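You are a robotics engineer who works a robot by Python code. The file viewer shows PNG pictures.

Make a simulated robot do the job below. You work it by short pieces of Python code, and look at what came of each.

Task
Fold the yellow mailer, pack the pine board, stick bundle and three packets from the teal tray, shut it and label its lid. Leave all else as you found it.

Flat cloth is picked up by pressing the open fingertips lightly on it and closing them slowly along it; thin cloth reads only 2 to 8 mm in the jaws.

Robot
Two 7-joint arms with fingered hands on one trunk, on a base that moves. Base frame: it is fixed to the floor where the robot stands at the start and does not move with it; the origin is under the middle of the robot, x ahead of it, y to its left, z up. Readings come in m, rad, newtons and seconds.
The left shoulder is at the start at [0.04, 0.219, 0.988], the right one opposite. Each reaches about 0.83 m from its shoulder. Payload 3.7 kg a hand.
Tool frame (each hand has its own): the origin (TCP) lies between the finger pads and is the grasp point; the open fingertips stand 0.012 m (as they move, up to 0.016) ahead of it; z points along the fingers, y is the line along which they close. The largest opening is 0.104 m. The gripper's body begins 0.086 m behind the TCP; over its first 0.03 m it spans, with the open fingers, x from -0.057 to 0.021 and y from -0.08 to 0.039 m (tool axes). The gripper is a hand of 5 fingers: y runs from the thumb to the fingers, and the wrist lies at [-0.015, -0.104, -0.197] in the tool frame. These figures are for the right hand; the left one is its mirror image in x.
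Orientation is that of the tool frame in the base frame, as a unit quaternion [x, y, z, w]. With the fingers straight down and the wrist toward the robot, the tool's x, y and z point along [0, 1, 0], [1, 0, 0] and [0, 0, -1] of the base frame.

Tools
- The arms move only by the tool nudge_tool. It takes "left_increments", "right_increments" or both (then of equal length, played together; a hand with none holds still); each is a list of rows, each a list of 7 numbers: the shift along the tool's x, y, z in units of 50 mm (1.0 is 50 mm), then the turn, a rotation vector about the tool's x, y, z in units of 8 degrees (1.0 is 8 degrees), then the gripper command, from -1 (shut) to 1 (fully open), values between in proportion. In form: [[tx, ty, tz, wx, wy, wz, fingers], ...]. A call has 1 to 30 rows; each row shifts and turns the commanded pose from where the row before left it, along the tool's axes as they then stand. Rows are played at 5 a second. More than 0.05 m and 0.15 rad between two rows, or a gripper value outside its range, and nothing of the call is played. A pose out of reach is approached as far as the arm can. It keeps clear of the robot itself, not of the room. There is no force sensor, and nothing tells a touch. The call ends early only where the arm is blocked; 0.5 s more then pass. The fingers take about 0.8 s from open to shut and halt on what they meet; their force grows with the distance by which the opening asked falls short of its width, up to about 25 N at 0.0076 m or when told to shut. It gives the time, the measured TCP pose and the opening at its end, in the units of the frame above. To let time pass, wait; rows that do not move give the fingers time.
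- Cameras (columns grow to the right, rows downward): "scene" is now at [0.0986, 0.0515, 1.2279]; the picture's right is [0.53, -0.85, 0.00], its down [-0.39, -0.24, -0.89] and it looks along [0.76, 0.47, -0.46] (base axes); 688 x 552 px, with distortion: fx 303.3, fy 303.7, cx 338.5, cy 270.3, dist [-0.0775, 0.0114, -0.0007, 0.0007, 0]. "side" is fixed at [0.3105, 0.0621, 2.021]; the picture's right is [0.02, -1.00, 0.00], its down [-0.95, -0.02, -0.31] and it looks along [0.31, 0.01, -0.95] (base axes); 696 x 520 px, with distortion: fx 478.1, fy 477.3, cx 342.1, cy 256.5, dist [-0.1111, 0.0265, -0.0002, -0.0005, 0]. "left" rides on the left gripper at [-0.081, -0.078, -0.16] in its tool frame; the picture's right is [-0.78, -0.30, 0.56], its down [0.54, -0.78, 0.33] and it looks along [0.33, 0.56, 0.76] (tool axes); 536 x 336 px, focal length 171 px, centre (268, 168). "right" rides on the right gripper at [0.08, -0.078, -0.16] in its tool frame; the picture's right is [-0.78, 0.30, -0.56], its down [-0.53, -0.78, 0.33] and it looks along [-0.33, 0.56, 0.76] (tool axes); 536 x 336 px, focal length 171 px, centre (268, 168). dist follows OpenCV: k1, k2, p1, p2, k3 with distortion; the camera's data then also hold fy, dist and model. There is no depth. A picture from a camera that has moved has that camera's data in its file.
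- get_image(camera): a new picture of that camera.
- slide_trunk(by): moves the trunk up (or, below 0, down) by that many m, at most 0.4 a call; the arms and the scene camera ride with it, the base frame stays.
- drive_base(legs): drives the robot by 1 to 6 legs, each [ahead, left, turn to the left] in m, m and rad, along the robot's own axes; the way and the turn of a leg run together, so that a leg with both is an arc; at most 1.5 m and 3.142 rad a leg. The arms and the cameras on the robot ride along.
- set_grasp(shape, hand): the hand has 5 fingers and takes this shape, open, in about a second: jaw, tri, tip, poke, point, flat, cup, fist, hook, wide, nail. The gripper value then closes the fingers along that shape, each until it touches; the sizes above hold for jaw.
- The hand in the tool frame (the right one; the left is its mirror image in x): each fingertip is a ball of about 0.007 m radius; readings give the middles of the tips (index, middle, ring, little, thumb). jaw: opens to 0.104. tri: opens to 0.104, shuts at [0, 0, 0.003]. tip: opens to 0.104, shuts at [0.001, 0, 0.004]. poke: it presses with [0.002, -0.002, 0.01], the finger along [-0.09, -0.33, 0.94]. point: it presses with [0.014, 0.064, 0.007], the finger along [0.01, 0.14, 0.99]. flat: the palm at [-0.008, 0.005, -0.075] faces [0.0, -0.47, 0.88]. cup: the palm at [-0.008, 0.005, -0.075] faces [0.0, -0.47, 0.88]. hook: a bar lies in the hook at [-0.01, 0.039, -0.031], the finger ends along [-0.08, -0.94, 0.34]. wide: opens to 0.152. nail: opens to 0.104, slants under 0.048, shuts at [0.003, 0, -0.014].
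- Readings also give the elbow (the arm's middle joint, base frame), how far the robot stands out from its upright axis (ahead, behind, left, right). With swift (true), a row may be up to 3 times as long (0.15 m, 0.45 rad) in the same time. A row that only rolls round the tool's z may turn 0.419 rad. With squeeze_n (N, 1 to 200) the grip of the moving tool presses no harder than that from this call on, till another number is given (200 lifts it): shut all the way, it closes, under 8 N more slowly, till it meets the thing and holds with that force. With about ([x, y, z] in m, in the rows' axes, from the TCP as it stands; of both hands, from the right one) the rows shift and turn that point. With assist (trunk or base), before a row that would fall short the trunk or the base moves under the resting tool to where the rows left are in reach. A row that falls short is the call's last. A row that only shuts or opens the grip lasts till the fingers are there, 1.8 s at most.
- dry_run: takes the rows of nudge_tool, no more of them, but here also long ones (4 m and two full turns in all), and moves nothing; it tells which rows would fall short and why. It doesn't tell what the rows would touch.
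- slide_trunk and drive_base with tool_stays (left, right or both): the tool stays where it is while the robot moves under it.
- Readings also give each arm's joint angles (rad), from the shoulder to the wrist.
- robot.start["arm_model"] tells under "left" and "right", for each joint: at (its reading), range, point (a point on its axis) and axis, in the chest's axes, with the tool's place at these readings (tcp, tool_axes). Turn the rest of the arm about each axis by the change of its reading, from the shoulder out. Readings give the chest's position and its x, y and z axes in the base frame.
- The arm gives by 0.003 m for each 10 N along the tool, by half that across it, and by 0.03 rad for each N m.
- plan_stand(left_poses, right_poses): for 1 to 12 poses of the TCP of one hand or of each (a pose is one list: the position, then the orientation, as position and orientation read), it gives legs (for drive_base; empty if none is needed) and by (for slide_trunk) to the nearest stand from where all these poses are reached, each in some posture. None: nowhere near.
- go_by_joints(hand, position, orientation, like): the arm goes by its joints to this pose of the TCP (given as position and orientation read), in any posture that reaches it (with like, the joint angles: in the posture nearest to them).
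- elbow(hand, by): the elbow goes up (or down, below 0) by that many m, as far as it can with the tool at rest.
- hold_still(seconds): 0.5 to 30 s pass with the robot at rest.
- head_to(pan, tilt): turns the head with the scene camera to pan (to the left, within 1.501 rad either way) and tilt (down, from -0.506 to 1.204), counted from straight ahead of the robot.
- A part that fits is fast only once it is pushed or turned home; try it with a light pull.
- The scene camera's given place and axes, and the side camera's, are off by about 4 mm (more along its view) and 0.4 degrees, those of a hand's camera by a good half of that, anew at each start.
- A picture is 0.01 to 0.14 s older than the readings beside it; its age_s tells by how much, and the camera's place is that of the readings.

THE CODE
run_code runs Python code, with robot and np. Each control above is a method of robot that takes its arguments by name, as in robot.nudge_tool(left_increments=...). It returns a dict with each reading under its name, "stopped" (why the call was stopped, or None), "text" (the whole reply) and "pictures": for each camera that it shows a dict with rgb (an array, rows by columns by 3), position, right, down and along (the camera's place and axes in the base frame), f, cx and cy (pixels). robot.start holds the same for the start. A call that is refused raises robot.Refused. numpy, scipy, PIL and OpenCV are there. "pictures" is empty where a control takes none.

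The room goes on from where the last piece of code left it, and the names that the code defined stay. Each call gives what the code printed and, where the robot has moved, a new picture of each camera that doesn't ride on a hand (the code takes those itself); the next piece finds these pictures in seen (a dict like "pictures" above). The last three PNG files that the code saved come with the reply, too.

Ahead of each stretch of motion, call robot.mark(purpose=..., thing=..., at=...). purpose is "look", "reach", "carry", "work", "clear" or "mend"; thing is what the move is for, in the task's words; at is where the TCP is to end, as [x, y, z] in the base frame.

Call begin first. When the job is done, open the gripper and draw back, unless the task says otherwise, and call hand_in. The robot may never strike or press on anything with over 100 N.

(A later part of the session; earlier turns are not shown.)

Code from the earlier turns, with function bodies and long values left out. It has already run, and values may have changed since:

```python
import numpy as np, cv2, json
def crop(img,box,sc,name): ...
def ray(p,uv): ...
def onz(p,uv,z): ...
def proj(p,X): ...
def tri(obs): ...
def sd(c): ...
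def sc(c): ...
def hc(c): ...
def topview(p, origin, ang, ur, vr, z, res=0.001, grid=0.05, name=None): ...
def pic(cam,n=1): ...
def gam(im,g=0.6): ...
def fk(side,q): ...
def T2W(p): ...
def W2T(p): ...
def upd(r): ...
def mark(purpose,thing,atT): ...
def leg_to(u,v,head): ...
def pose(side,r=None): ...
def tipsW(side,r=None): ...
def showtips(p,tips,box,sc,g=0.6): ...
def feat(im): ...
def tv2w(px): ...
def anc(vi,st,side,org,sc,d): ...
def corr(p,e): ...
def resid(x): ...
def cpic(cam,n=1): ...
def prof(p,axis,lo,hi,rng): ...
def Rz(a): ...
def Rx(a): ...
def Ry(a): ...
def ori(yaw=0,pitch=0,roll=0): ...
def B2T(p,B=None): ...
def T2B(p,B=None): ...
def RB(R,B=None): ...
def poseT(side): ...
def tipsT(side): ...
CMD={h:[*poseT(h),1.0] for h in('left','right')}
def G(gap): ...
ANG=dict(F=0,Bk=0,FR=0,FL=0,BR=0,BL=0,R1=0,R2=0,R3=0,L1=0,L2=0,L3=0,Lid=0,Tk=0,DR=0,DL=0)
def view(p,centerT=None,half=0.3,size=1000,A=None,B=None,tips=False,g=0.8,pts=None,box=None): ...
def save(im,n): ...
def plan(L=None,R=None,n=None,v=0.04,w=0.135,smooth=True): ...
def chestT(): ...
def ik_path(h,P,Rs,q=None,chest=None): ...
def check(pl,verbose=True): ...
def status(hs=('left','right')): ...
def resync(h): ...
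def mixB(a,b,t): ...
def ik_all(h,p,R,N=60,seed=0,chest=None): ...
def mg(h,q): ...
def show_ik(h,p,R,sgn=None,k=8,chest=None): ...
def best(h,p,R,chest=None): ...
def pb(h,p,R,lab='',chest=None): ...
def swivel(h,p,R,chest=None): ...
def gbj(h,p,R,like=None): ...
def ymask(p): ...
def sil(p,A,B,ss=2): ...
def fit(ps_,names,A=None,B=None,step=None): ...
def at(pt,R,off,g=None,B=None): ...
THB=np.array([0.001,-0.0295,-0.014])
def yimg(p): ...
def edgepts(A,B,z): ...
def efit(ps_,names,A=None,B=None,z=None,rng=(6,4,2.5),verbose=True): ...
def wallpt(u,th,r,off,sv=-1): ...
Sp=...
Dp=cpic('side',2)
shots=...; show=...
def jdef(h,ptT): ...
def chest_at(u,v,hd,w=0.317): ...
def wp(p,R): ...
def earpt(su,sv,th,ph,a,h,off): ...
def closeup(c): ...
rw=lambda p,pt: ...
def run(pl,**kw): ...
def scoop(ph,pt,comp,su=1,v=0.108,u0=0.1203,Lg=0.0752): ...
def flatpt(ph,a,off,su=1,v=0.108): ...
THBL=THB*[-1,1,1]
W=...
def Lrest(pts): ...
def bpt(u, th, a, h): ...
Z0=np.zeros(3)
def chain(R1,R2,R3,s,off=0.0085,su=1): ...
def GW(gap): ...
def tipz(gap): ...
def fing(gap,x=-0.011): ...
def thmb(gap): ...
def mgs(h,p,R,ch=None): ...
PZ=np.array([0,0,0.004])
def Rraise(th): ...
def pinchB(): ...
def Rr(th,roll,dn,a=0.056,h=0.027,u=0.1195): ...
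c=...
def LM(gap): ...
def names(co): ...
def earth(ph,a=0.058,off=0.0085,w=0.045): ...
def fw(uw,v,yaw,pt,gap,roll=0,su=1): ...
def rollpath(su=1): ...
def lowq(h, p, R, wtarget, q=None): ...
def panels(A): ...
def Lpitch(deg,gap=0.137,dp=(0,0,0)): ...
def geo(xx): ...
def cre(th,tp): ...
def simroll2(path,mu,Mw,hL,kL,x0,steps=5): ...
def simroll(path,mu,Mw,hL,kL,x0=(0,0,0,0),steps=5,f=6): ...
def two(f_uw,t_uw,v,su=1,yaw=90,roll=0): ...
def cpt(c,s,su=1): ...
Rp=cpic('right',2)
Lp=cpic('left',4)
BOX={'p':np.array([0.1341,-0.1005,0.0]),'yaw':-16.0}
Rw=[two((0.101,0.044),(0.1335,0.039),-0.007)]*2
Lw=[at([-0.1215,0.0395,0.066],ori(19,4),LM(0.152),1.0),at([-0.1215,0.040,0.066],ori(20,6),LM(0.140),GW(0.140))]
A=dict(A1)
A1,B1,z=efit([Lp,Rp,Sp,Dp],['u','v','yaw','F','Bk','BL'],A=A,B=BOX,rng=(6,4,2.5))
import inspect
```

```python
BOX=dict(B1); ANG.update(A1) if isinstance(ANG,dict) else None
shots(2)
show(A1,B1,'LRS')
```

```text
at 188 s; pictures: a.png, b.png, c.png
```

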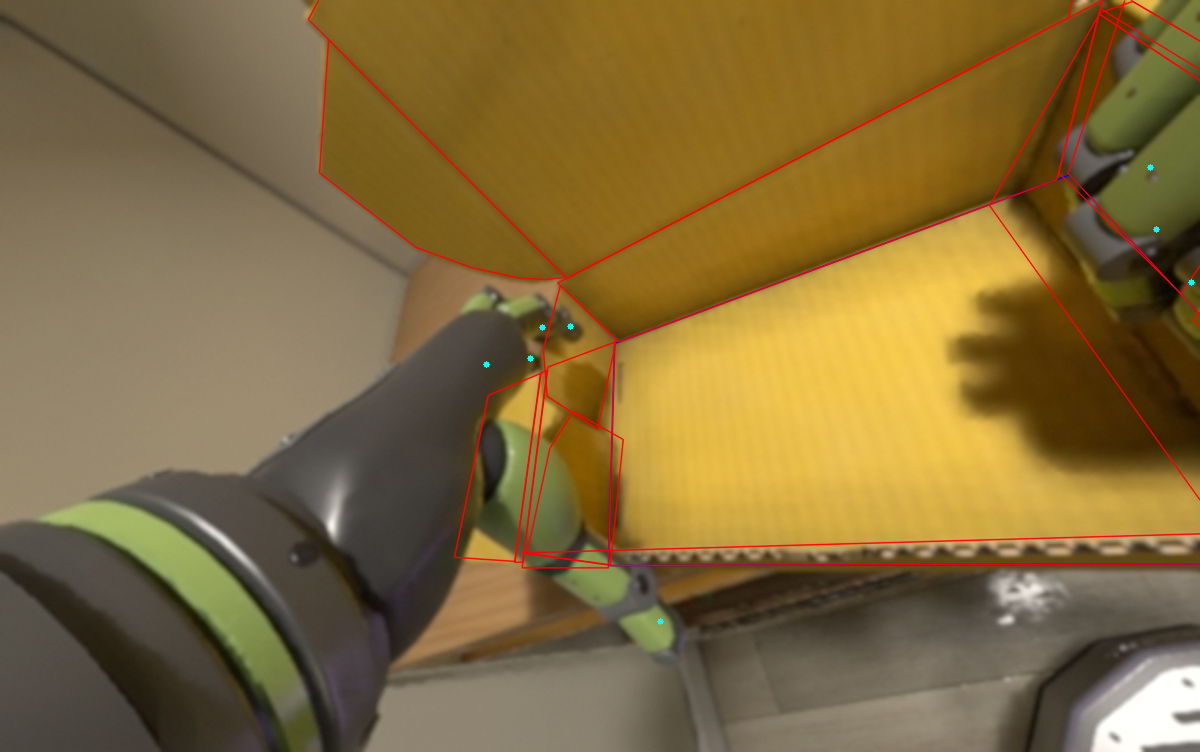

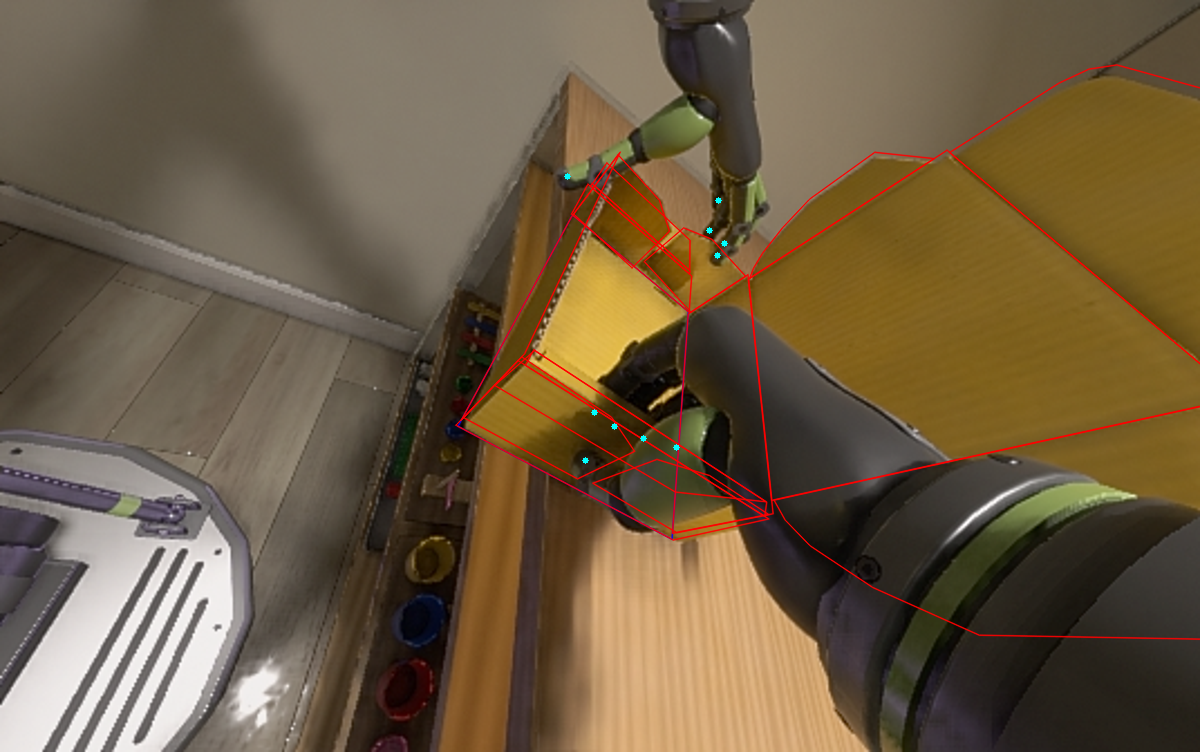

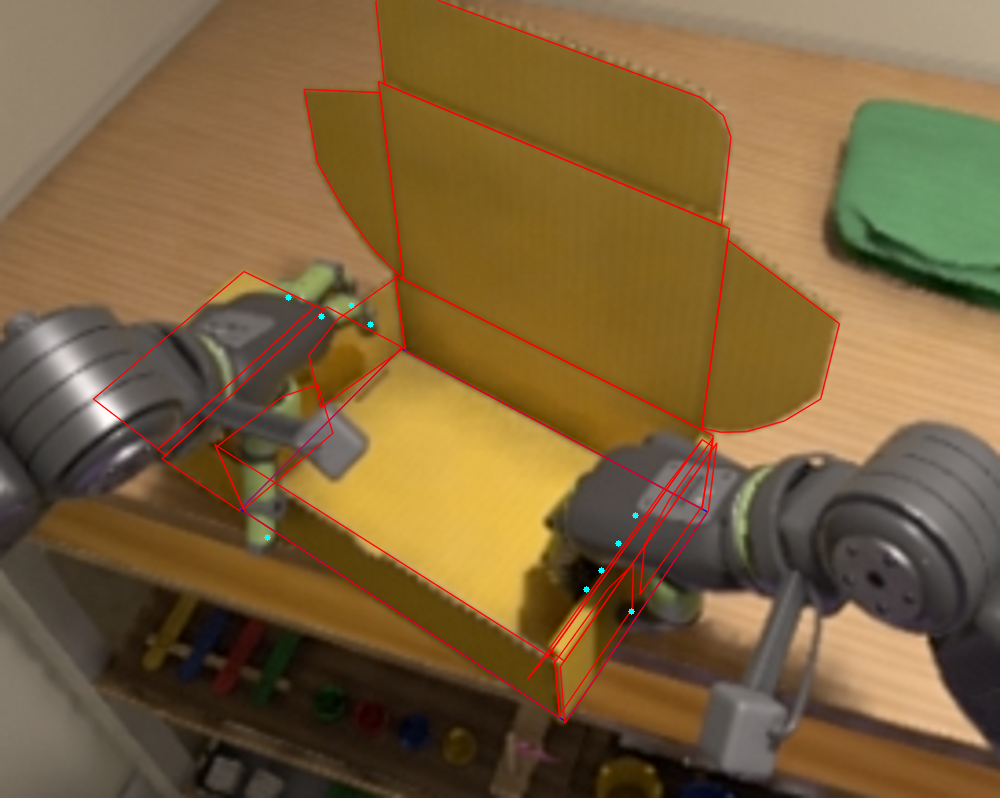

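```python
from PIL import Image
import cv2
def big(p,sc=2.4,g=0.7):
    im=(255*(p['rgb'].astype(float)/255)**g).astype(np.uint8)
    return cv2.resize(im,None,fx=sc,fy=sc,interpolation=cv2.INTER_CUBIC)
Image.fromarray(big(Lp)).save('a.png'); Image.fromarray(big(Rp)).save('b.png')
show_=view(Dp,(0.15,-0.08,0.05),0.28,1000); 
try:
    save(show_,'c.png')
except Exception as e: print(e)
print(tipsT('right')); print(tipsT('left'))
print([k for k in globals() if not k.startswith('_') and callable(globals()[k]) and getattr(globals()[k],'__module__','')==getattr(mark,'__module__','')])
```

```text
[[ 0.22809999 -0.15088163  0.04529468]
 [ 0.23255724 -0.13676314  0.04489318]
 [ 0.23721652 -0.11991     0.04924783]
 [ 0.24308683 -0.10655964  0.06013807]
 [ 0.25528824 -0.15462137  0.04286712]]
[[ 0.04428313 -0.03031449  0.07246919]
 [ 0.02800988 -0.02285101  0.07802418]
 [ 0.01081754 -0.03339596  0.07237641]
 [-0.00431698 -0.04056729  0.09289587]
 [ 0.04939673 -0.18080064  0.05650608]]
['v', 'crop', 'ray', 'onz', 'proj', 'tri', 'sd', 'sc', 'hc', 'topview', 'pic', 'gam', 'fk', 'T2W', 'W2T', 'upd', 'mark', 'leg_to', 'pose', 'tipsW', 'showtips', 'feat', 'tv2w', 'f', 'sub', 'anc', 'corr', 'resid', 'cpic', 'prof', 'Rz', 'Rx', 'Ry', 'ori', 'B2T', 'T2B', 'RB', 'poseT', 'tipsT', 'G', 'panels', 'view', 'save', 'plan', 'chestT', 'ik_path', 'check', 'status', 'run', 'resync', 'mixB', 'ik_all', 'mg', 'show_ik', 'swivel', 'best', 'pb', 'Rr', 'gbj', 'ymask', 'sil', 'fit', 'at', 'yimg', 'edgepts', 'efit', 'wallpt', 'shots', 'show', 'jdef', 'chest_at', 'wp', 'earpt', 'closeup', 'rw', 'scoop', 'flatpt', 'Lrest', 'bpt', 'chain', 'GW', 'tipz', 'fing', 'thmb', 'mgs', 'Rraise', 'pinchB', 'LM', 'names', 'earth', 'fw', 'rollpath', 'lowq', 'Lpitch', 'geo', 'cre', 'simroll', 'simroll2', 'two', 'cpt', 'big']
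at 188 s; pictures: a.png, b.png, c.png
```

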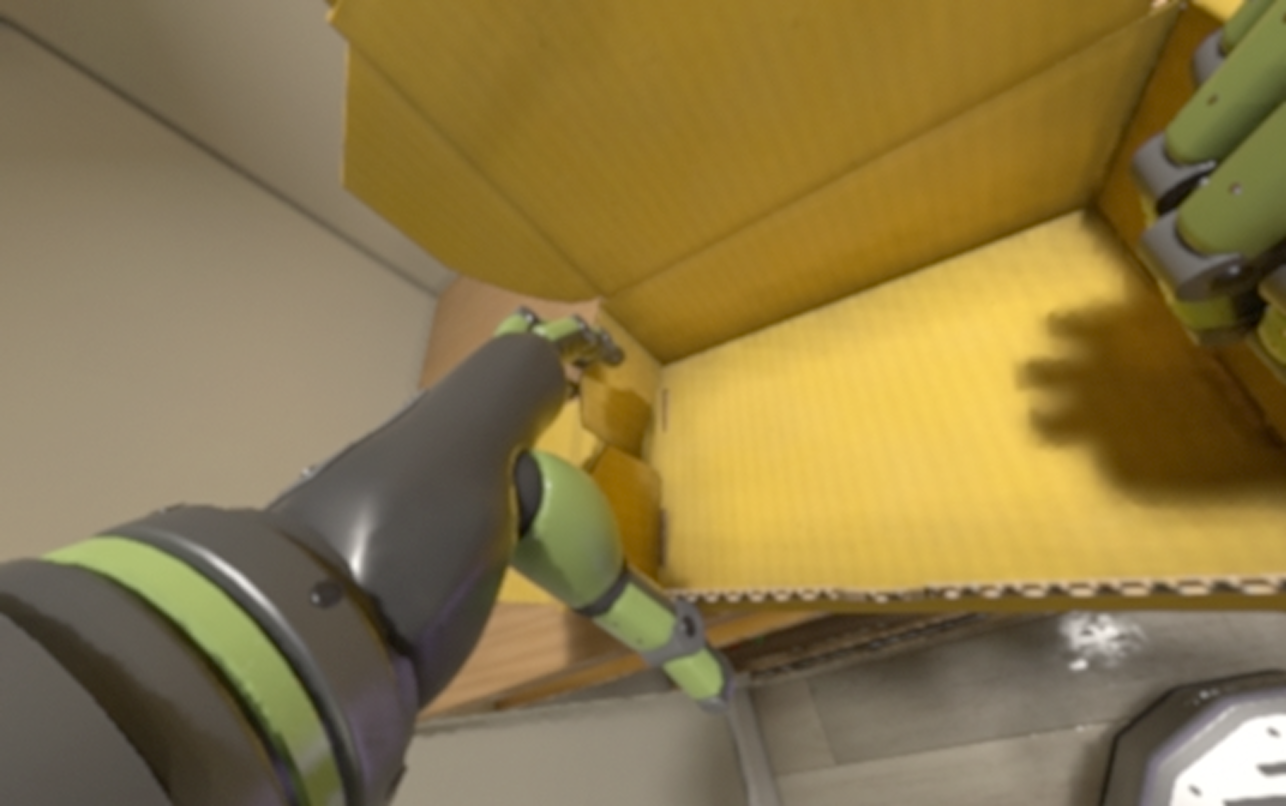

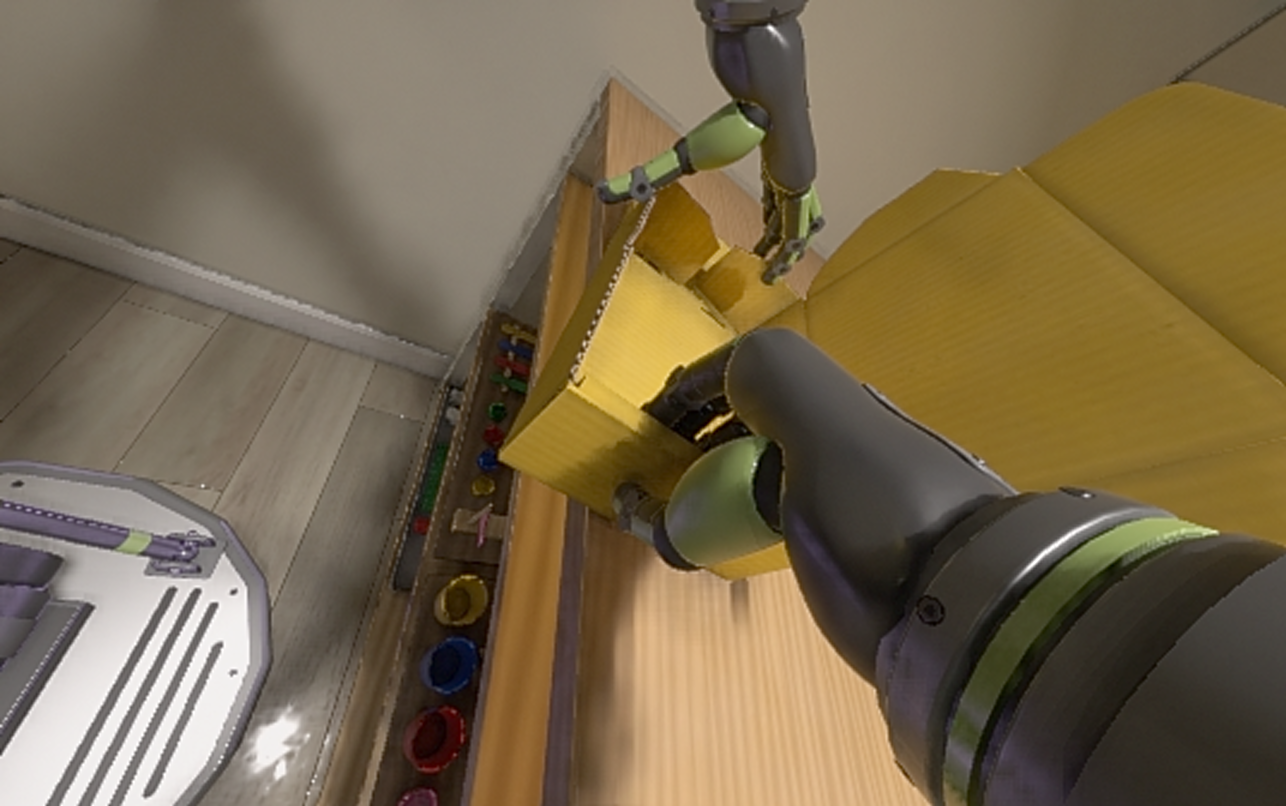

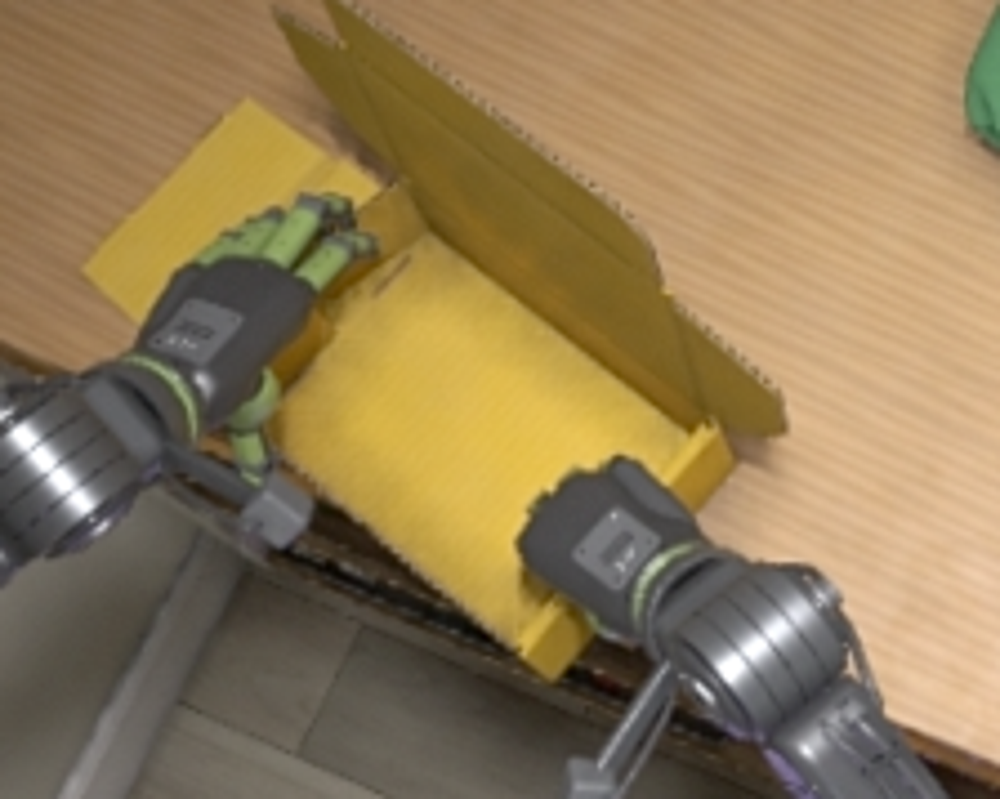

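```python
def toolplane(p,side,x0=0.0,yr=(-0.12,0.10),zr=(-0.16,0.03),res=0.0002):
    P,R=poseT(side)
    ys=np.arange(yr[0],yr[1],res); zs=np.arange(zr[0],zr[1],res)
    Y,Z=np.meshgrid(ys,zs)
    pts=np.stack([np.full(Y.size,x0),Y.ravel(),Z.ravel()],1)
    XT=P+pts@R.T
    XW=np.array(T2W(XT)) 
    uv=proj(p,XW)
    uv=np.array(uv,dtype=np.float32).reshape(len(zs),len(ys),2)
    im=(255*(p['rgb'].astype(float)/255)**0.7).astype(np.uint8)
    out=cv2.remap(im,uv[...,0],uv[...,1],cv2.INTER_CUBIC)
    for y in np.arange(-0.12,0.101,0.02):
        c=int((y-yr[0])/res); cv2.line(out,(c,0),(c,out.shape[0]),(255,0,0) if abs(y)<1e-6 else (0,120,255),1); cv2.putText(out,'%.0f'%(y*1000),(c+2,12),0,0.45,(255,255,255),1)
    for z in np.arange(-0.16,0.031,0.02):
        r=int((z-zr[0])/res); cv2.line(out,(0,r),(out.shape[1],r),(255,0,0) if abs(z)<1e-6 else (0,120,255),1); cv2.putText(out,'%.0f'%(z*1000),(2,r-2),0,0.45,(255,255,255),1)
    return out
try:
    Image.fromarray(toolplane(Rp,'right',0.0)).save('a.png')
    Image.fromarray(toolplane(Lp,'left',0.0)).save('b.png')
except Exception as e:
    import traceback; traceback.print_exc()
P,R=poseT('right'); print((tipsT('right')-P)@R)
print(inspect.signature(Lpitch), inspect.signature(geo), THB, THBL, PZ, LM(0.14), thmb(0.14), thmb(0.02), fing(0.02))
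```

```text
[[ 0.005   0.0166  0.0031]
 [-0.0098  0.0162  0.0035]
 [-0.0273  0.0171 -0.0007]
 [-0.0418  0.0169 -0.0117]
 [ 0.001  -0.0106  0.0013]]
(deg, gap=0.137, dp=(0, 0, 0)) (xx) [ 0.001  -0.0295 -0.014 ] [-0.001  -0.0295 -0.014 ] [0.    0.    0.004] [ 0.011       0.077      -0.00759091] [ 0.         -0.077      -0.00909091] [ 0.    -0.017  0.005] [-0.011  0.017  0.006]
at 188 s; pictures: a.png, b.png
```

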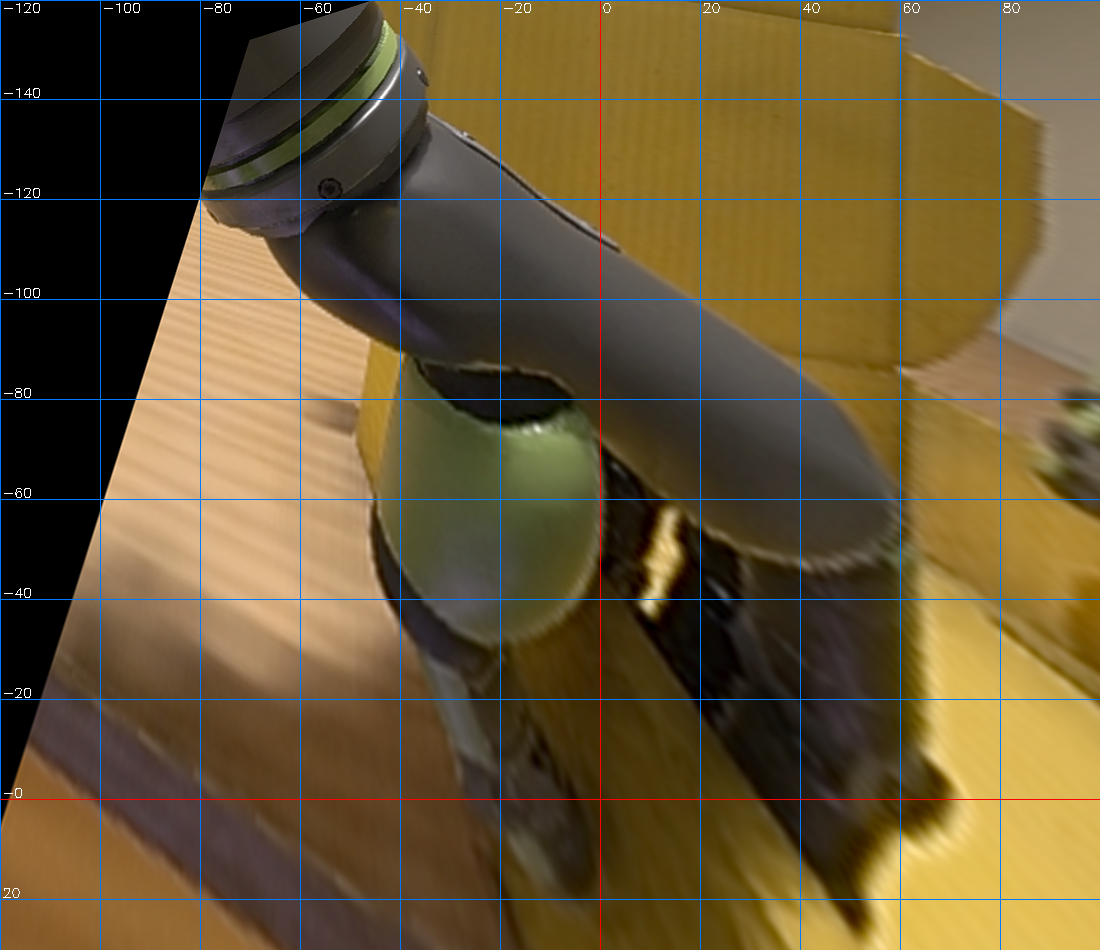

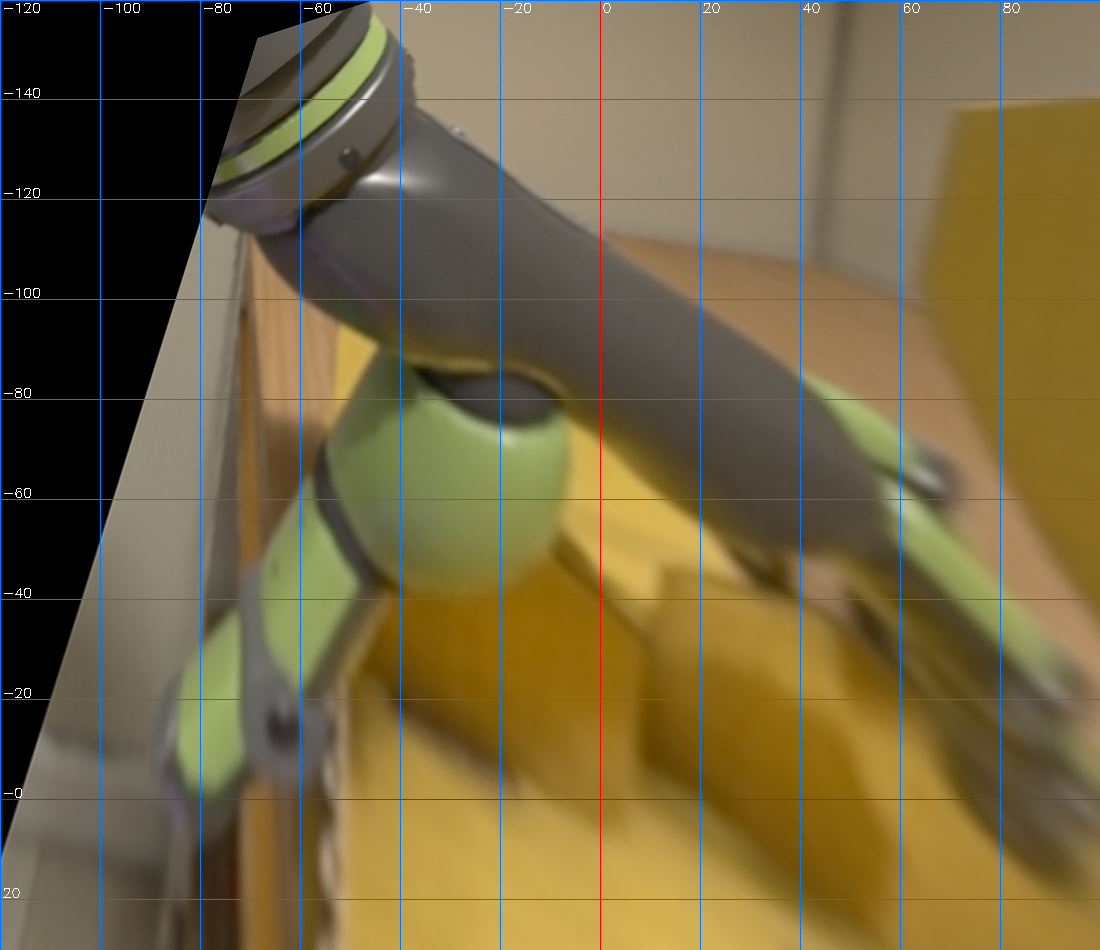

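```python
def toB(XT): return T2B(np.array(XT))
pl=plan(L=[at([-0.1215,0.0355,0.060],ori(20,3.5),LM(0.136),GW(0.136))],n=2)
c=CMD['left']; print(c[0],c[2])
tg=at([-0.1215,0.0355,0.060],ori(20,3.5),LM(0.136),GW(0.136)); print(tg)
print('thumb now',c[0]+c[1]@thmb(0.14),'new',tg[0]+tg[1]@thmb(0.136))
print('fing now',c[0]+c[1]@LM(0.14),'new',tg[0]+tg[1]@LM(0.136))
print(T2B(tipsT('left')), T2B(tipsT('right')))
print(CMD['right'][0], T2B(CMD['right'][0]), T2B(poseT('right')[0]))
W=[at([0.1205,-0.004,0.044],ori(90,5),Z0,-1), at([0.1205,-0.002,0.030],ori(90,-10),Z0,-1), at([0.1205,0.0,0.012],ori(90,-22),Z0,-1)]
pl2=plan(R=W,n=[2,3,3]) if False else None
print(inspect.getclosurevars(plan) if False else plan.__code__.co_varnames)
```

```text
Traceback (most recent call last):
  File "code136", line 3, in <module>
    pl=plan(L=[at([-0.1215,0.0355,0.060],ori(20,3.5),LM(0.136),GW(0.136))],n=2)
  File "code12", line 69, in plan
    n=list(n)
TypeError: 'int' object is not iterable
at 188 s; pictures: none, as the robot has not moved
```

```python
tg=at([-0.1215,0.0355,0.060],ori(20,3.5),LM(0.136),GW(0.136))
c=CMD['left']; print(c[0],c[2]); print(tg)
print('thumb now',c[0]+c[1]@thmb(0.14),'new',tg[0]+tg[1]@thmb(0.136))
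print('fing now',c[0]+c[1]@LM(0.14),'new',tg[0]+tg[1]@LM(0.136))
print(T2B(tipsT('left')), T2B(tipsT('right')))
print(CMD['right'][0], T2B(CMD['right'][0]), T2B(poseT('right')[0]))
pl=plan(L=[tg],n=[2]); print(type(pl), pl if len(str(pl))<1500 else str(pl)[:1500])
W=[at([0.1205,-0.004,0.044],ori(90,5),Z0,-1), at([0.1205,-0.002,0.030],ori(90,-10),Z0,-1), at([0.1205,0.0,0.012],ori(90,-22),Z0,-1)]
pl2=plan(R=W,n=[2,3,3]); check(pl2)
```

```text
[ 0.04459188 -0.10339238  0.05040198] 0.8421052631578949
(array([ 0.04395266, -0.10518982,  0.04947792]), array([[-0.99655728, -0.08275248, -0.00506136],
       [-0.08290712,  0.9946985 ,  0.06083837],
       [ 0.        ,  0.06104854, -0.9981348 ]]), 0.7894736842105265)
thumb now [ 0.04999999 -0.18073197  0.0513944 ] new [ 0.05019682 -0.18024573  0.05233992]
fing now [ 0.0283322  -0.02855959  0.066     ] new [ 0.02681423 -0.03186167  0.06      ]
[[-0.10505258  0.04158594  0.07246919]
 [-0.12271564  0.04450799  0.07802418]
 [-0.1365304   0.0298136   0.07237641]
 [-0.14924679  0.0189152   0.09289587]
 [-0.06055076 -0.10226057  0.05650608]] [[ 0.10399777 -0.02640689  0.04529468]
 [ 0.10458593 -0.01161321  0.04489318]
 [ 0.10464998  0.00587201  0.04924783]
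 [ 0.10680345  0.02029613  0.06013807]
 [ 0.13121267 -0.02286629  0.04286712]]
[ 0.24270713 -0.15036798  0.04731977] [ 0.11795588 -0.02207058  0.04731977] [ 0.12096138 -0.02170045  0.0458    ]
<class 'dict'> {'left': {'rows': [[0.007630460504324295, -0.018354783455940684, 0.007362359706673253, 0.15624773480422832, 0.003911375903858447, -0.04707193175883959, 0.8157894736842107], [0.007746262980379959, -0.018139234734137376, 0.007764658187687816, 0.15624773480422804, 0.00391137590385843, -0.0470719317588396, 0.7894736842105265]], 'P': array([[ 0.04459188, -0.10339238,  0.05040198],
       [ 0.04427227, -0.1042911 ,  0.04993995],
       [ 0.04395266, -0.10518982,  0.04947792]]), 'R': array([[[-9.97564050e-01, -6.93743405e-02, -7.29153700e-03],
        [-6.97564737e-02,  9.92099290e-01,  1.04273837e-01],
        [-1.30104261e-18,  1.04528463e-01, -9.94521895e-01]],

       [[-9.97082343e-01, -7.60772272e-02, -6.24955364e-03],
        [-7.63334543e-02,  9.93657414e-01,  8.25720743e-02],
        [-7.19391429e-05,  8.28082073e-02, -9.96565500e-01]],

       [[-9.96557279e-01, -8.27524771e-02, -5.06135832e-03],
        [-8.29071156e-02,  9.94698499e-01,  6.08383664e-02],
        [ 4.33680869e-19,  6.10485395e-02, -9.98134798e-01]]]), 'g': array([0.84210526, 0.81578947, 0.78947368])}}
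right 8 rows; ik err 0.0002 q end [ 0.81 -0.07 -1.07  1.4   0.73 -1.58 -0.15] elbow min u,w 0.533 0.117 max v -0.251 wrist min u,w 0.277 0.226
dry: every row is in reach
at 188 s; pictures: scene, side
```

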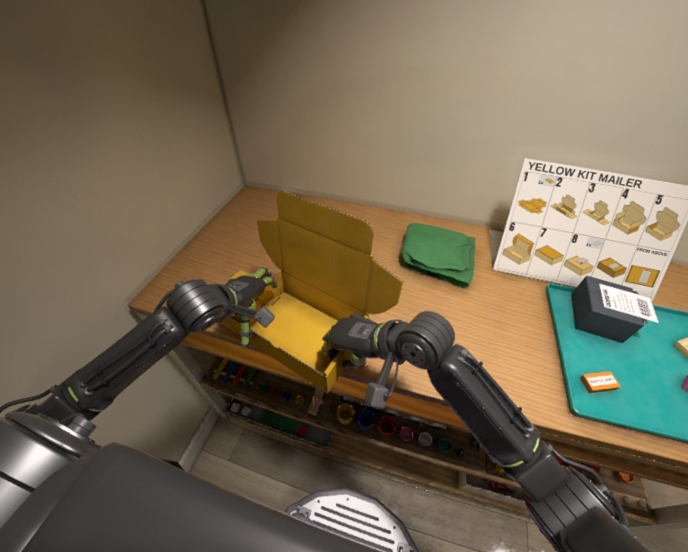

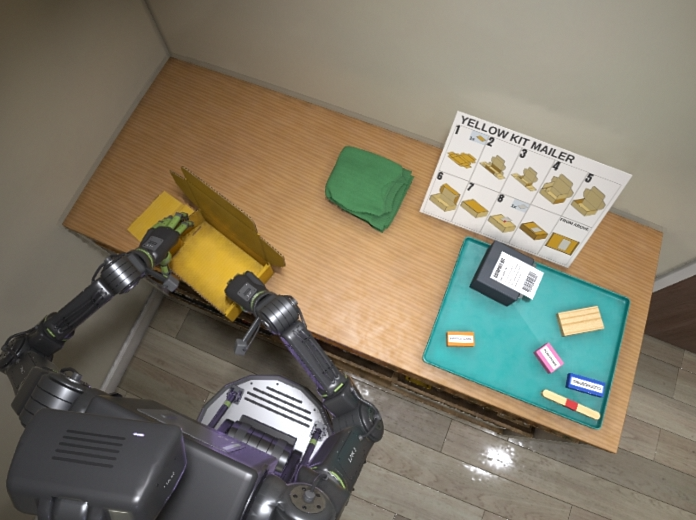

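```python
mark('work','right inner wall of the mailer',B2T(np.array([0.1205,-0.006,0.044])))
gR=CMD['right'][2]; print(gR)
pl=plan(L=[tg],R=[at([0.1205,-0.007,0.046],ori(90,6),Z0,gR)],n=[3])
r=run(pl)
status(); shots(2)
A1,B1,z=efit([Lp,Rp,Sp,Dp],['u','v','yaw','F','Bk'],A=A1,B=B1)
show(A1,B1,'LRS')
print(T2B(tipsT('right')))
```

```text
-0.7515478145405952
TEXT: ["left joints allow a turn about the tool's z of: [3.84, -1.571]", "right joints allow a turn about the tool's z of: [1.047, -2.967]"]
left T [ 0.0419 -0.1059  0.0551] err mm [-2.  -0.7  5.6] deg [1.3 0.1 0.2] gap 0.1447 q [-0.03, 0.866, -0.138, 2.213, 0.45, -1.271, 0.668] elbow [-0.1  -0.47  0.18]
right T [ 0.2518 -0.1363  0.0443] err mm [ 2.7  0.2 -1.7] deg [0.4 0.1 0. ] gap 0.0189 q [0.583, 0.166, -0.909, 1.794, 0.777, -1.253, -0.239] elbow [ 0.61 -0.3   0.12]
left T [ 0.0419 -0.1059  0.0551] err mm [-2.  -0.7  5.6] deg [1.3 0.1 0.2] gap 0.1447 q [-0.03, 0.866, -0.138, 2.213, 0.45, -1.271, 0.668] elbow [-0.1  -0.47  0.18]
right T [ 0.2518 -0.1363  0.0443] err mm [ 2.7  0.2 -1.7] deg [0.4 0.1 0. ] gap 0.0189 q [0.583, 0.166, -0.909, 1.794, 0.777, -1.253, -0.239] elbow [ 0.61 -0.3   0.12]
efit [ 0.1364 -0.0883  0.    ] -12.57 z 0.0015 {'F': 83.9, 'Bk': 91.0} n [251, 324, 331, 383] med 0.85
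[[ 0.10982573 -0.0123387   0.04287305]
 [ 0.10752014  0.00475891  0.0431299 ]
 [ 0.10765737  0.02083819  0.04643563]
 [ 0.10748299  0.03556446  0.05801434]
 [ 0.13228406 -0.00672995  0.04319779]]
at 189 s; pictures: scene, side, a.png, b.png, c.png
```

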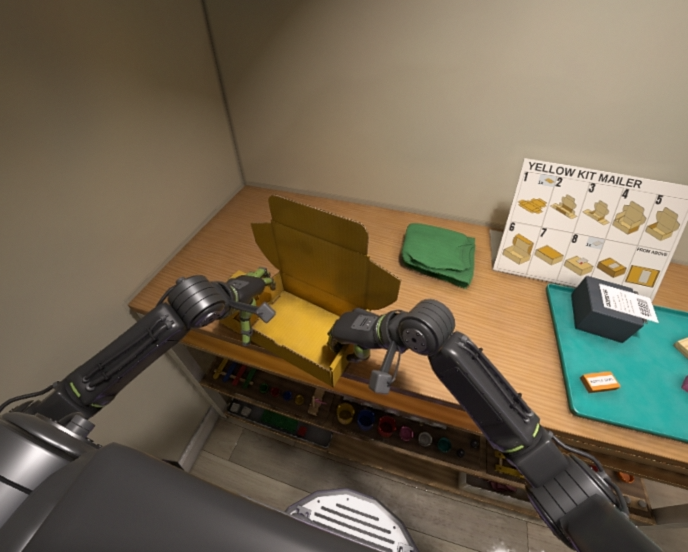

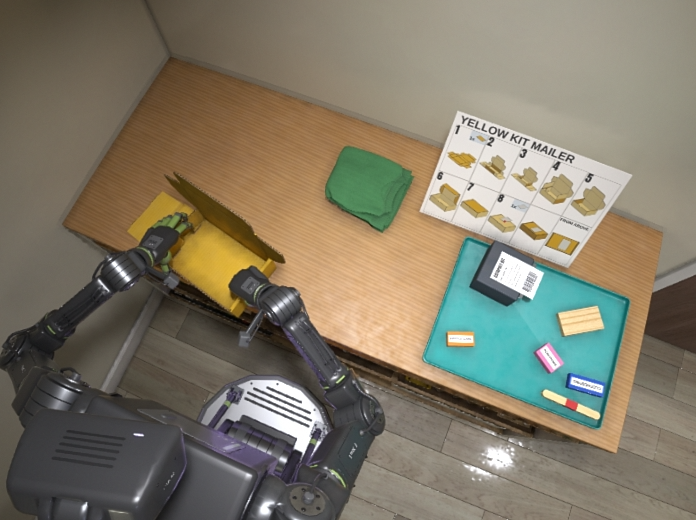

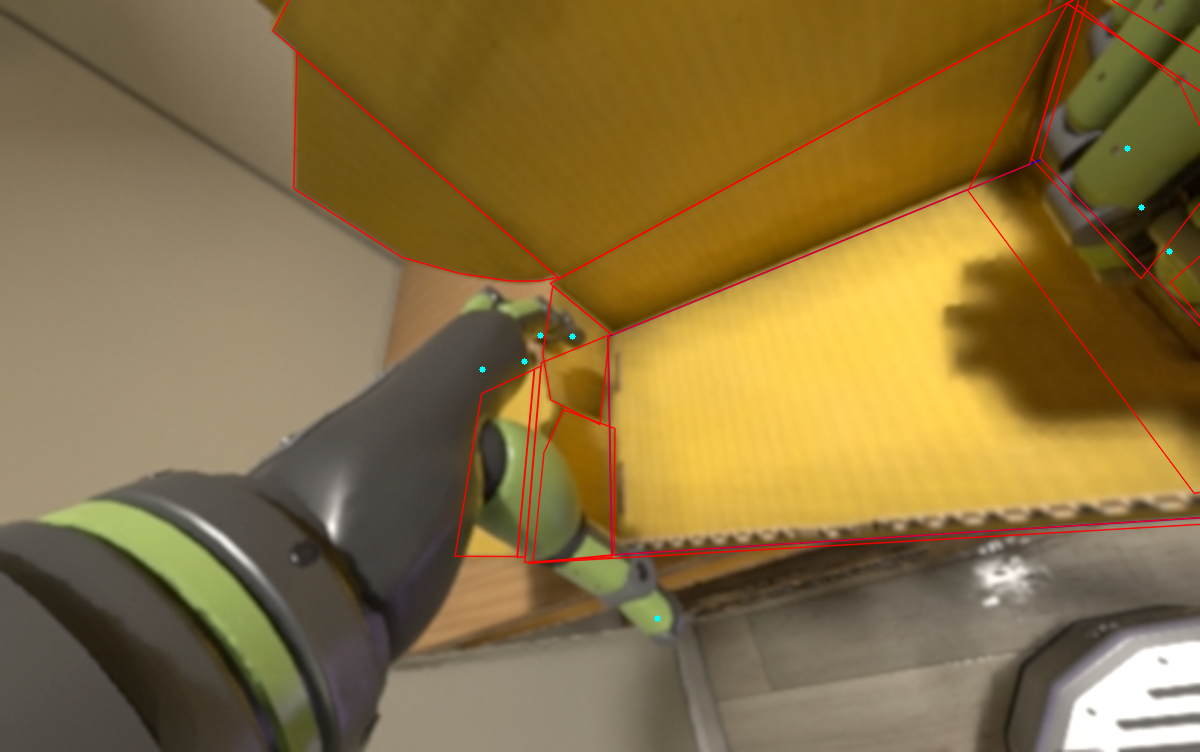

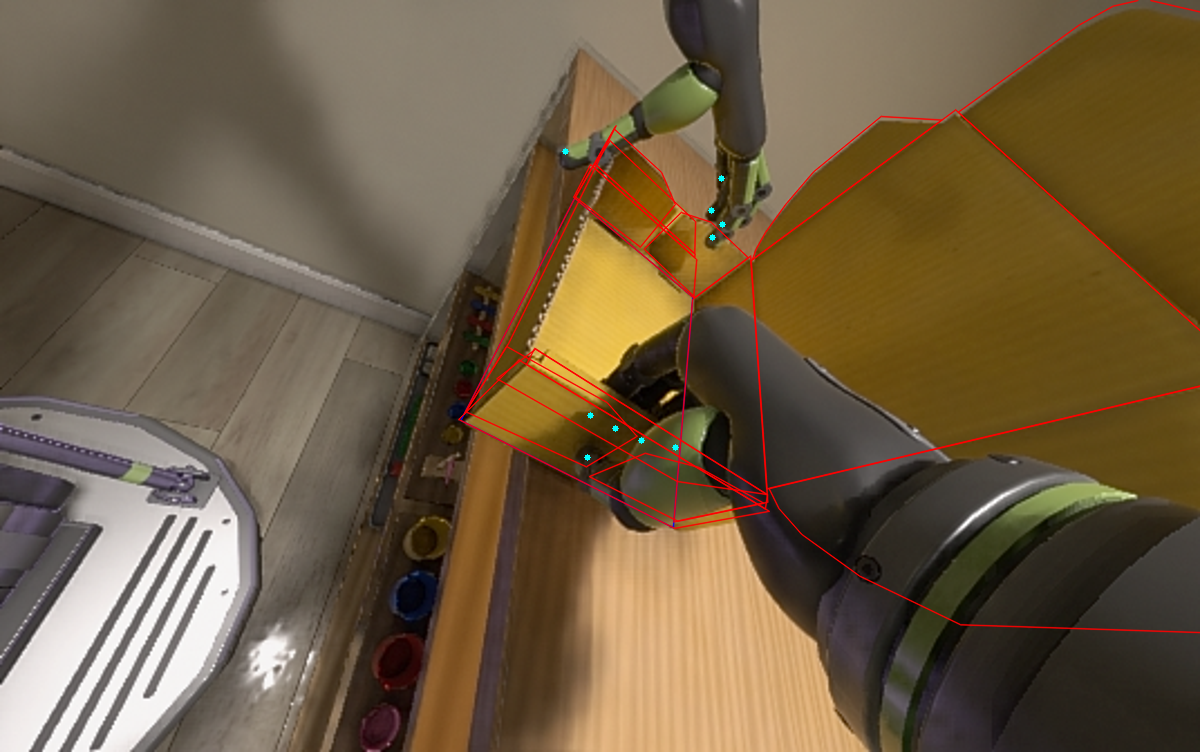

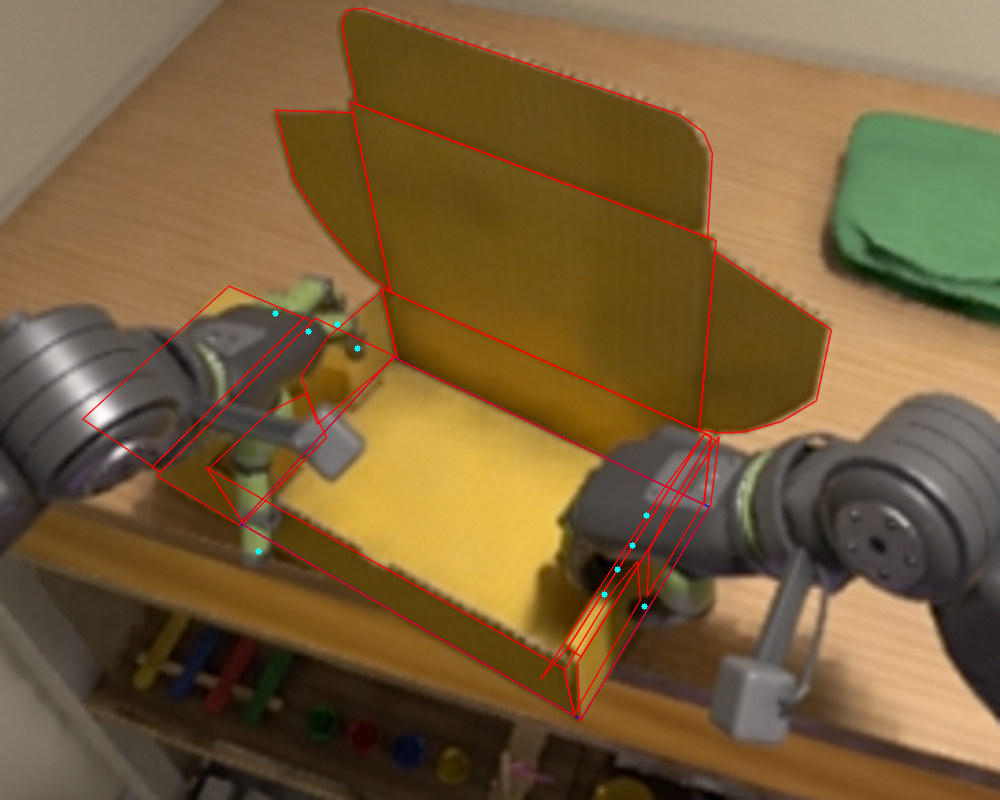

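```python
A1['F']=88
A1,B1,z=efit([Lp,Rp,Sp],['u','v','yaw','F','Bk'],A=A1,B=B1,rng=(3,2.5,2))
BOX=dict(B1)
show(A1,B1,'LR')
print(T2B(tipsT('right'))); print(T2B(tipsT('left')))
```

```text
efit [ 0.1379 -0.0871  0.    ] -12.48 z 0.0015 {'F': 87.4, 'Bk': 92.2} n [226, 271, 319] med 0.73
[[ 0.10831465 -0.02905675  0.04287305]
 [ 0.10683772 -0.01186772  0.0431299 ]
 [ 0.10775155  0.00418616  0.04643563]
 [ 0.10828879  0.01890366  0.05801434]
 [ 0.13101771 -0.02453948  0.04319779]]
[[-0.10504071  0.03006536  0.06800031]
 [-0.12430335  0.0349634   0.0748974 ]
 [-0.13928182  0.02360248  0.07154109]
 [-0.15176656  0.01260237  0.09193665]
 [-0.06797195 -0.10901591  0.05592683]]
at 189 s; pictures: a.png, b.png
```

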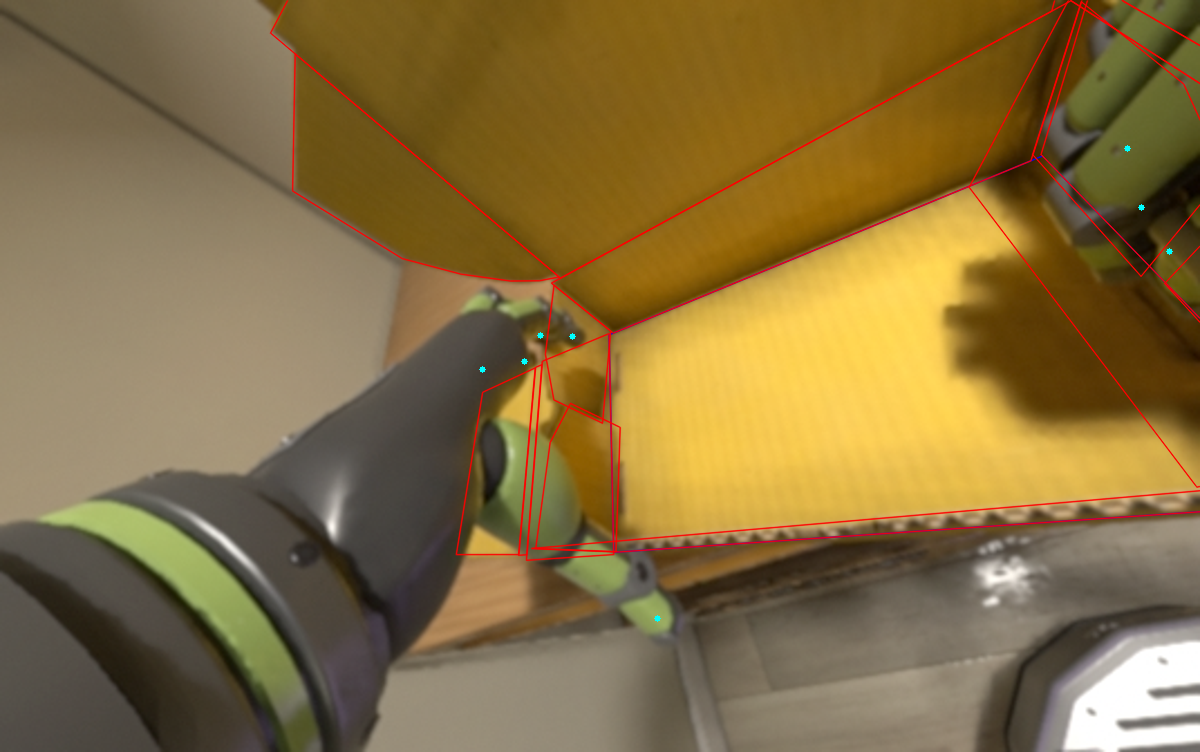

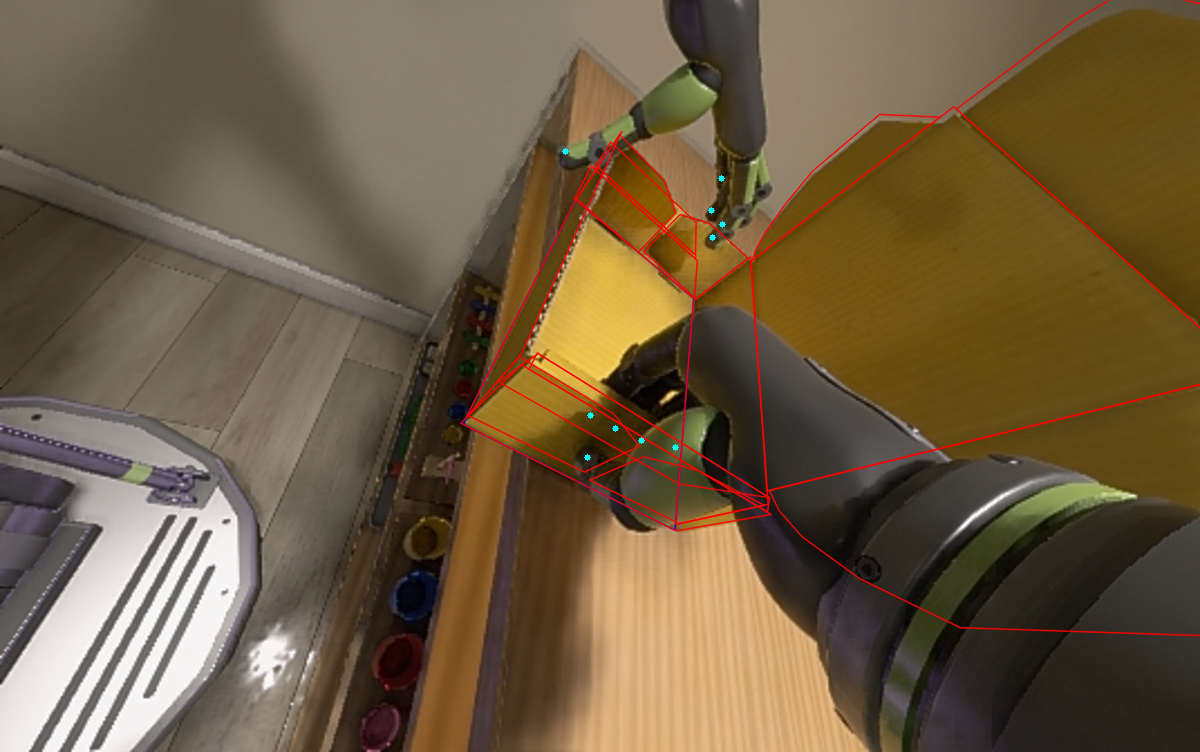

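```python
c=CMD['left']; fp=c[0]+c[1]@LM(0.136)
tgL=(fp-c[1]@LM(0.131),c[1],GW(0.131))
W=[at([0.1205,-0.0235,0.044],ori(90,4),Z0,-1), at([0.1205,-0.0235,0.030],ori(90,-10),Z0,-1), at([0.1205,-0.0235,0.014],ori(90,-22),Z0,-1)]
pl=plan(L=[tgL,tgL,tgL],R=W,n=[2,3,3])
pl['left']['rows'][0][6]=GW(0.131); pl['right']['rows'][0][6]=-1
r=run(pl,squeeze_n=14)
shots(2)
A1,B1,z=efit([Lp,Rp,Sp],['u','v','yaw','F','Bk'],A=A1,B=B1,rng=(4,2.5,2))
show(A1,B1,'LRS')
print(T2B(tipsT('right')))
print(r['text'][:1500])
```

```text
TEXT: ["left joints allow a turn about the tool's z of: [3.84, -1.571]", "right joints allow a turn about the tool's z of: [1.222, -1.047]"]
left T [ 0.0425 -0.1028  0.0576] err mm [-1.3 -0.   5.9] deg [1.1 0.2 0.1] gap 0.1372 q [-0.01, 0.864, -0.147, 2.206, 0.457, -1.283, 0.663] elbow [-0.11 -0.46  0.17]
right T [ 0.2479 -0.1353  0.0219] err mm [-2.6  0.8  7.9] deg [ 0.8  0.9 -0.1] gap 0.0119 q [0.819, -0.052, -1.093, 1.454, 0.757, -1.581, -0.161] elbow [ 0.54 -0.25  0.17]
efit [ 0.1377 -0.0885  0.    ] -12.85 z 0.0015 {'F': 87.2, 'Bk': 92.2} n [199, 235, 298] med 0.55
[[ 0.11007896 -0.02874261  0.01632098]
 [ 0.10795667 -0.01192625  0.01511855]
 [ 0.10577954  0.00504425  0.01882155]
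 [ 0.1026495   0.01964894  0.02974153]
 [ 0.12907146 -0.0240515   0.02383885]]
Traceback (most recent call last):
  File "code140", line 12, in <module>
    print(r['text'][:1500])
          ~^^^^^^^^
TypeError: 'bool' object is not subscriptable
at 192 s; pictures: scene, side, a.png, b.png, c.png
```

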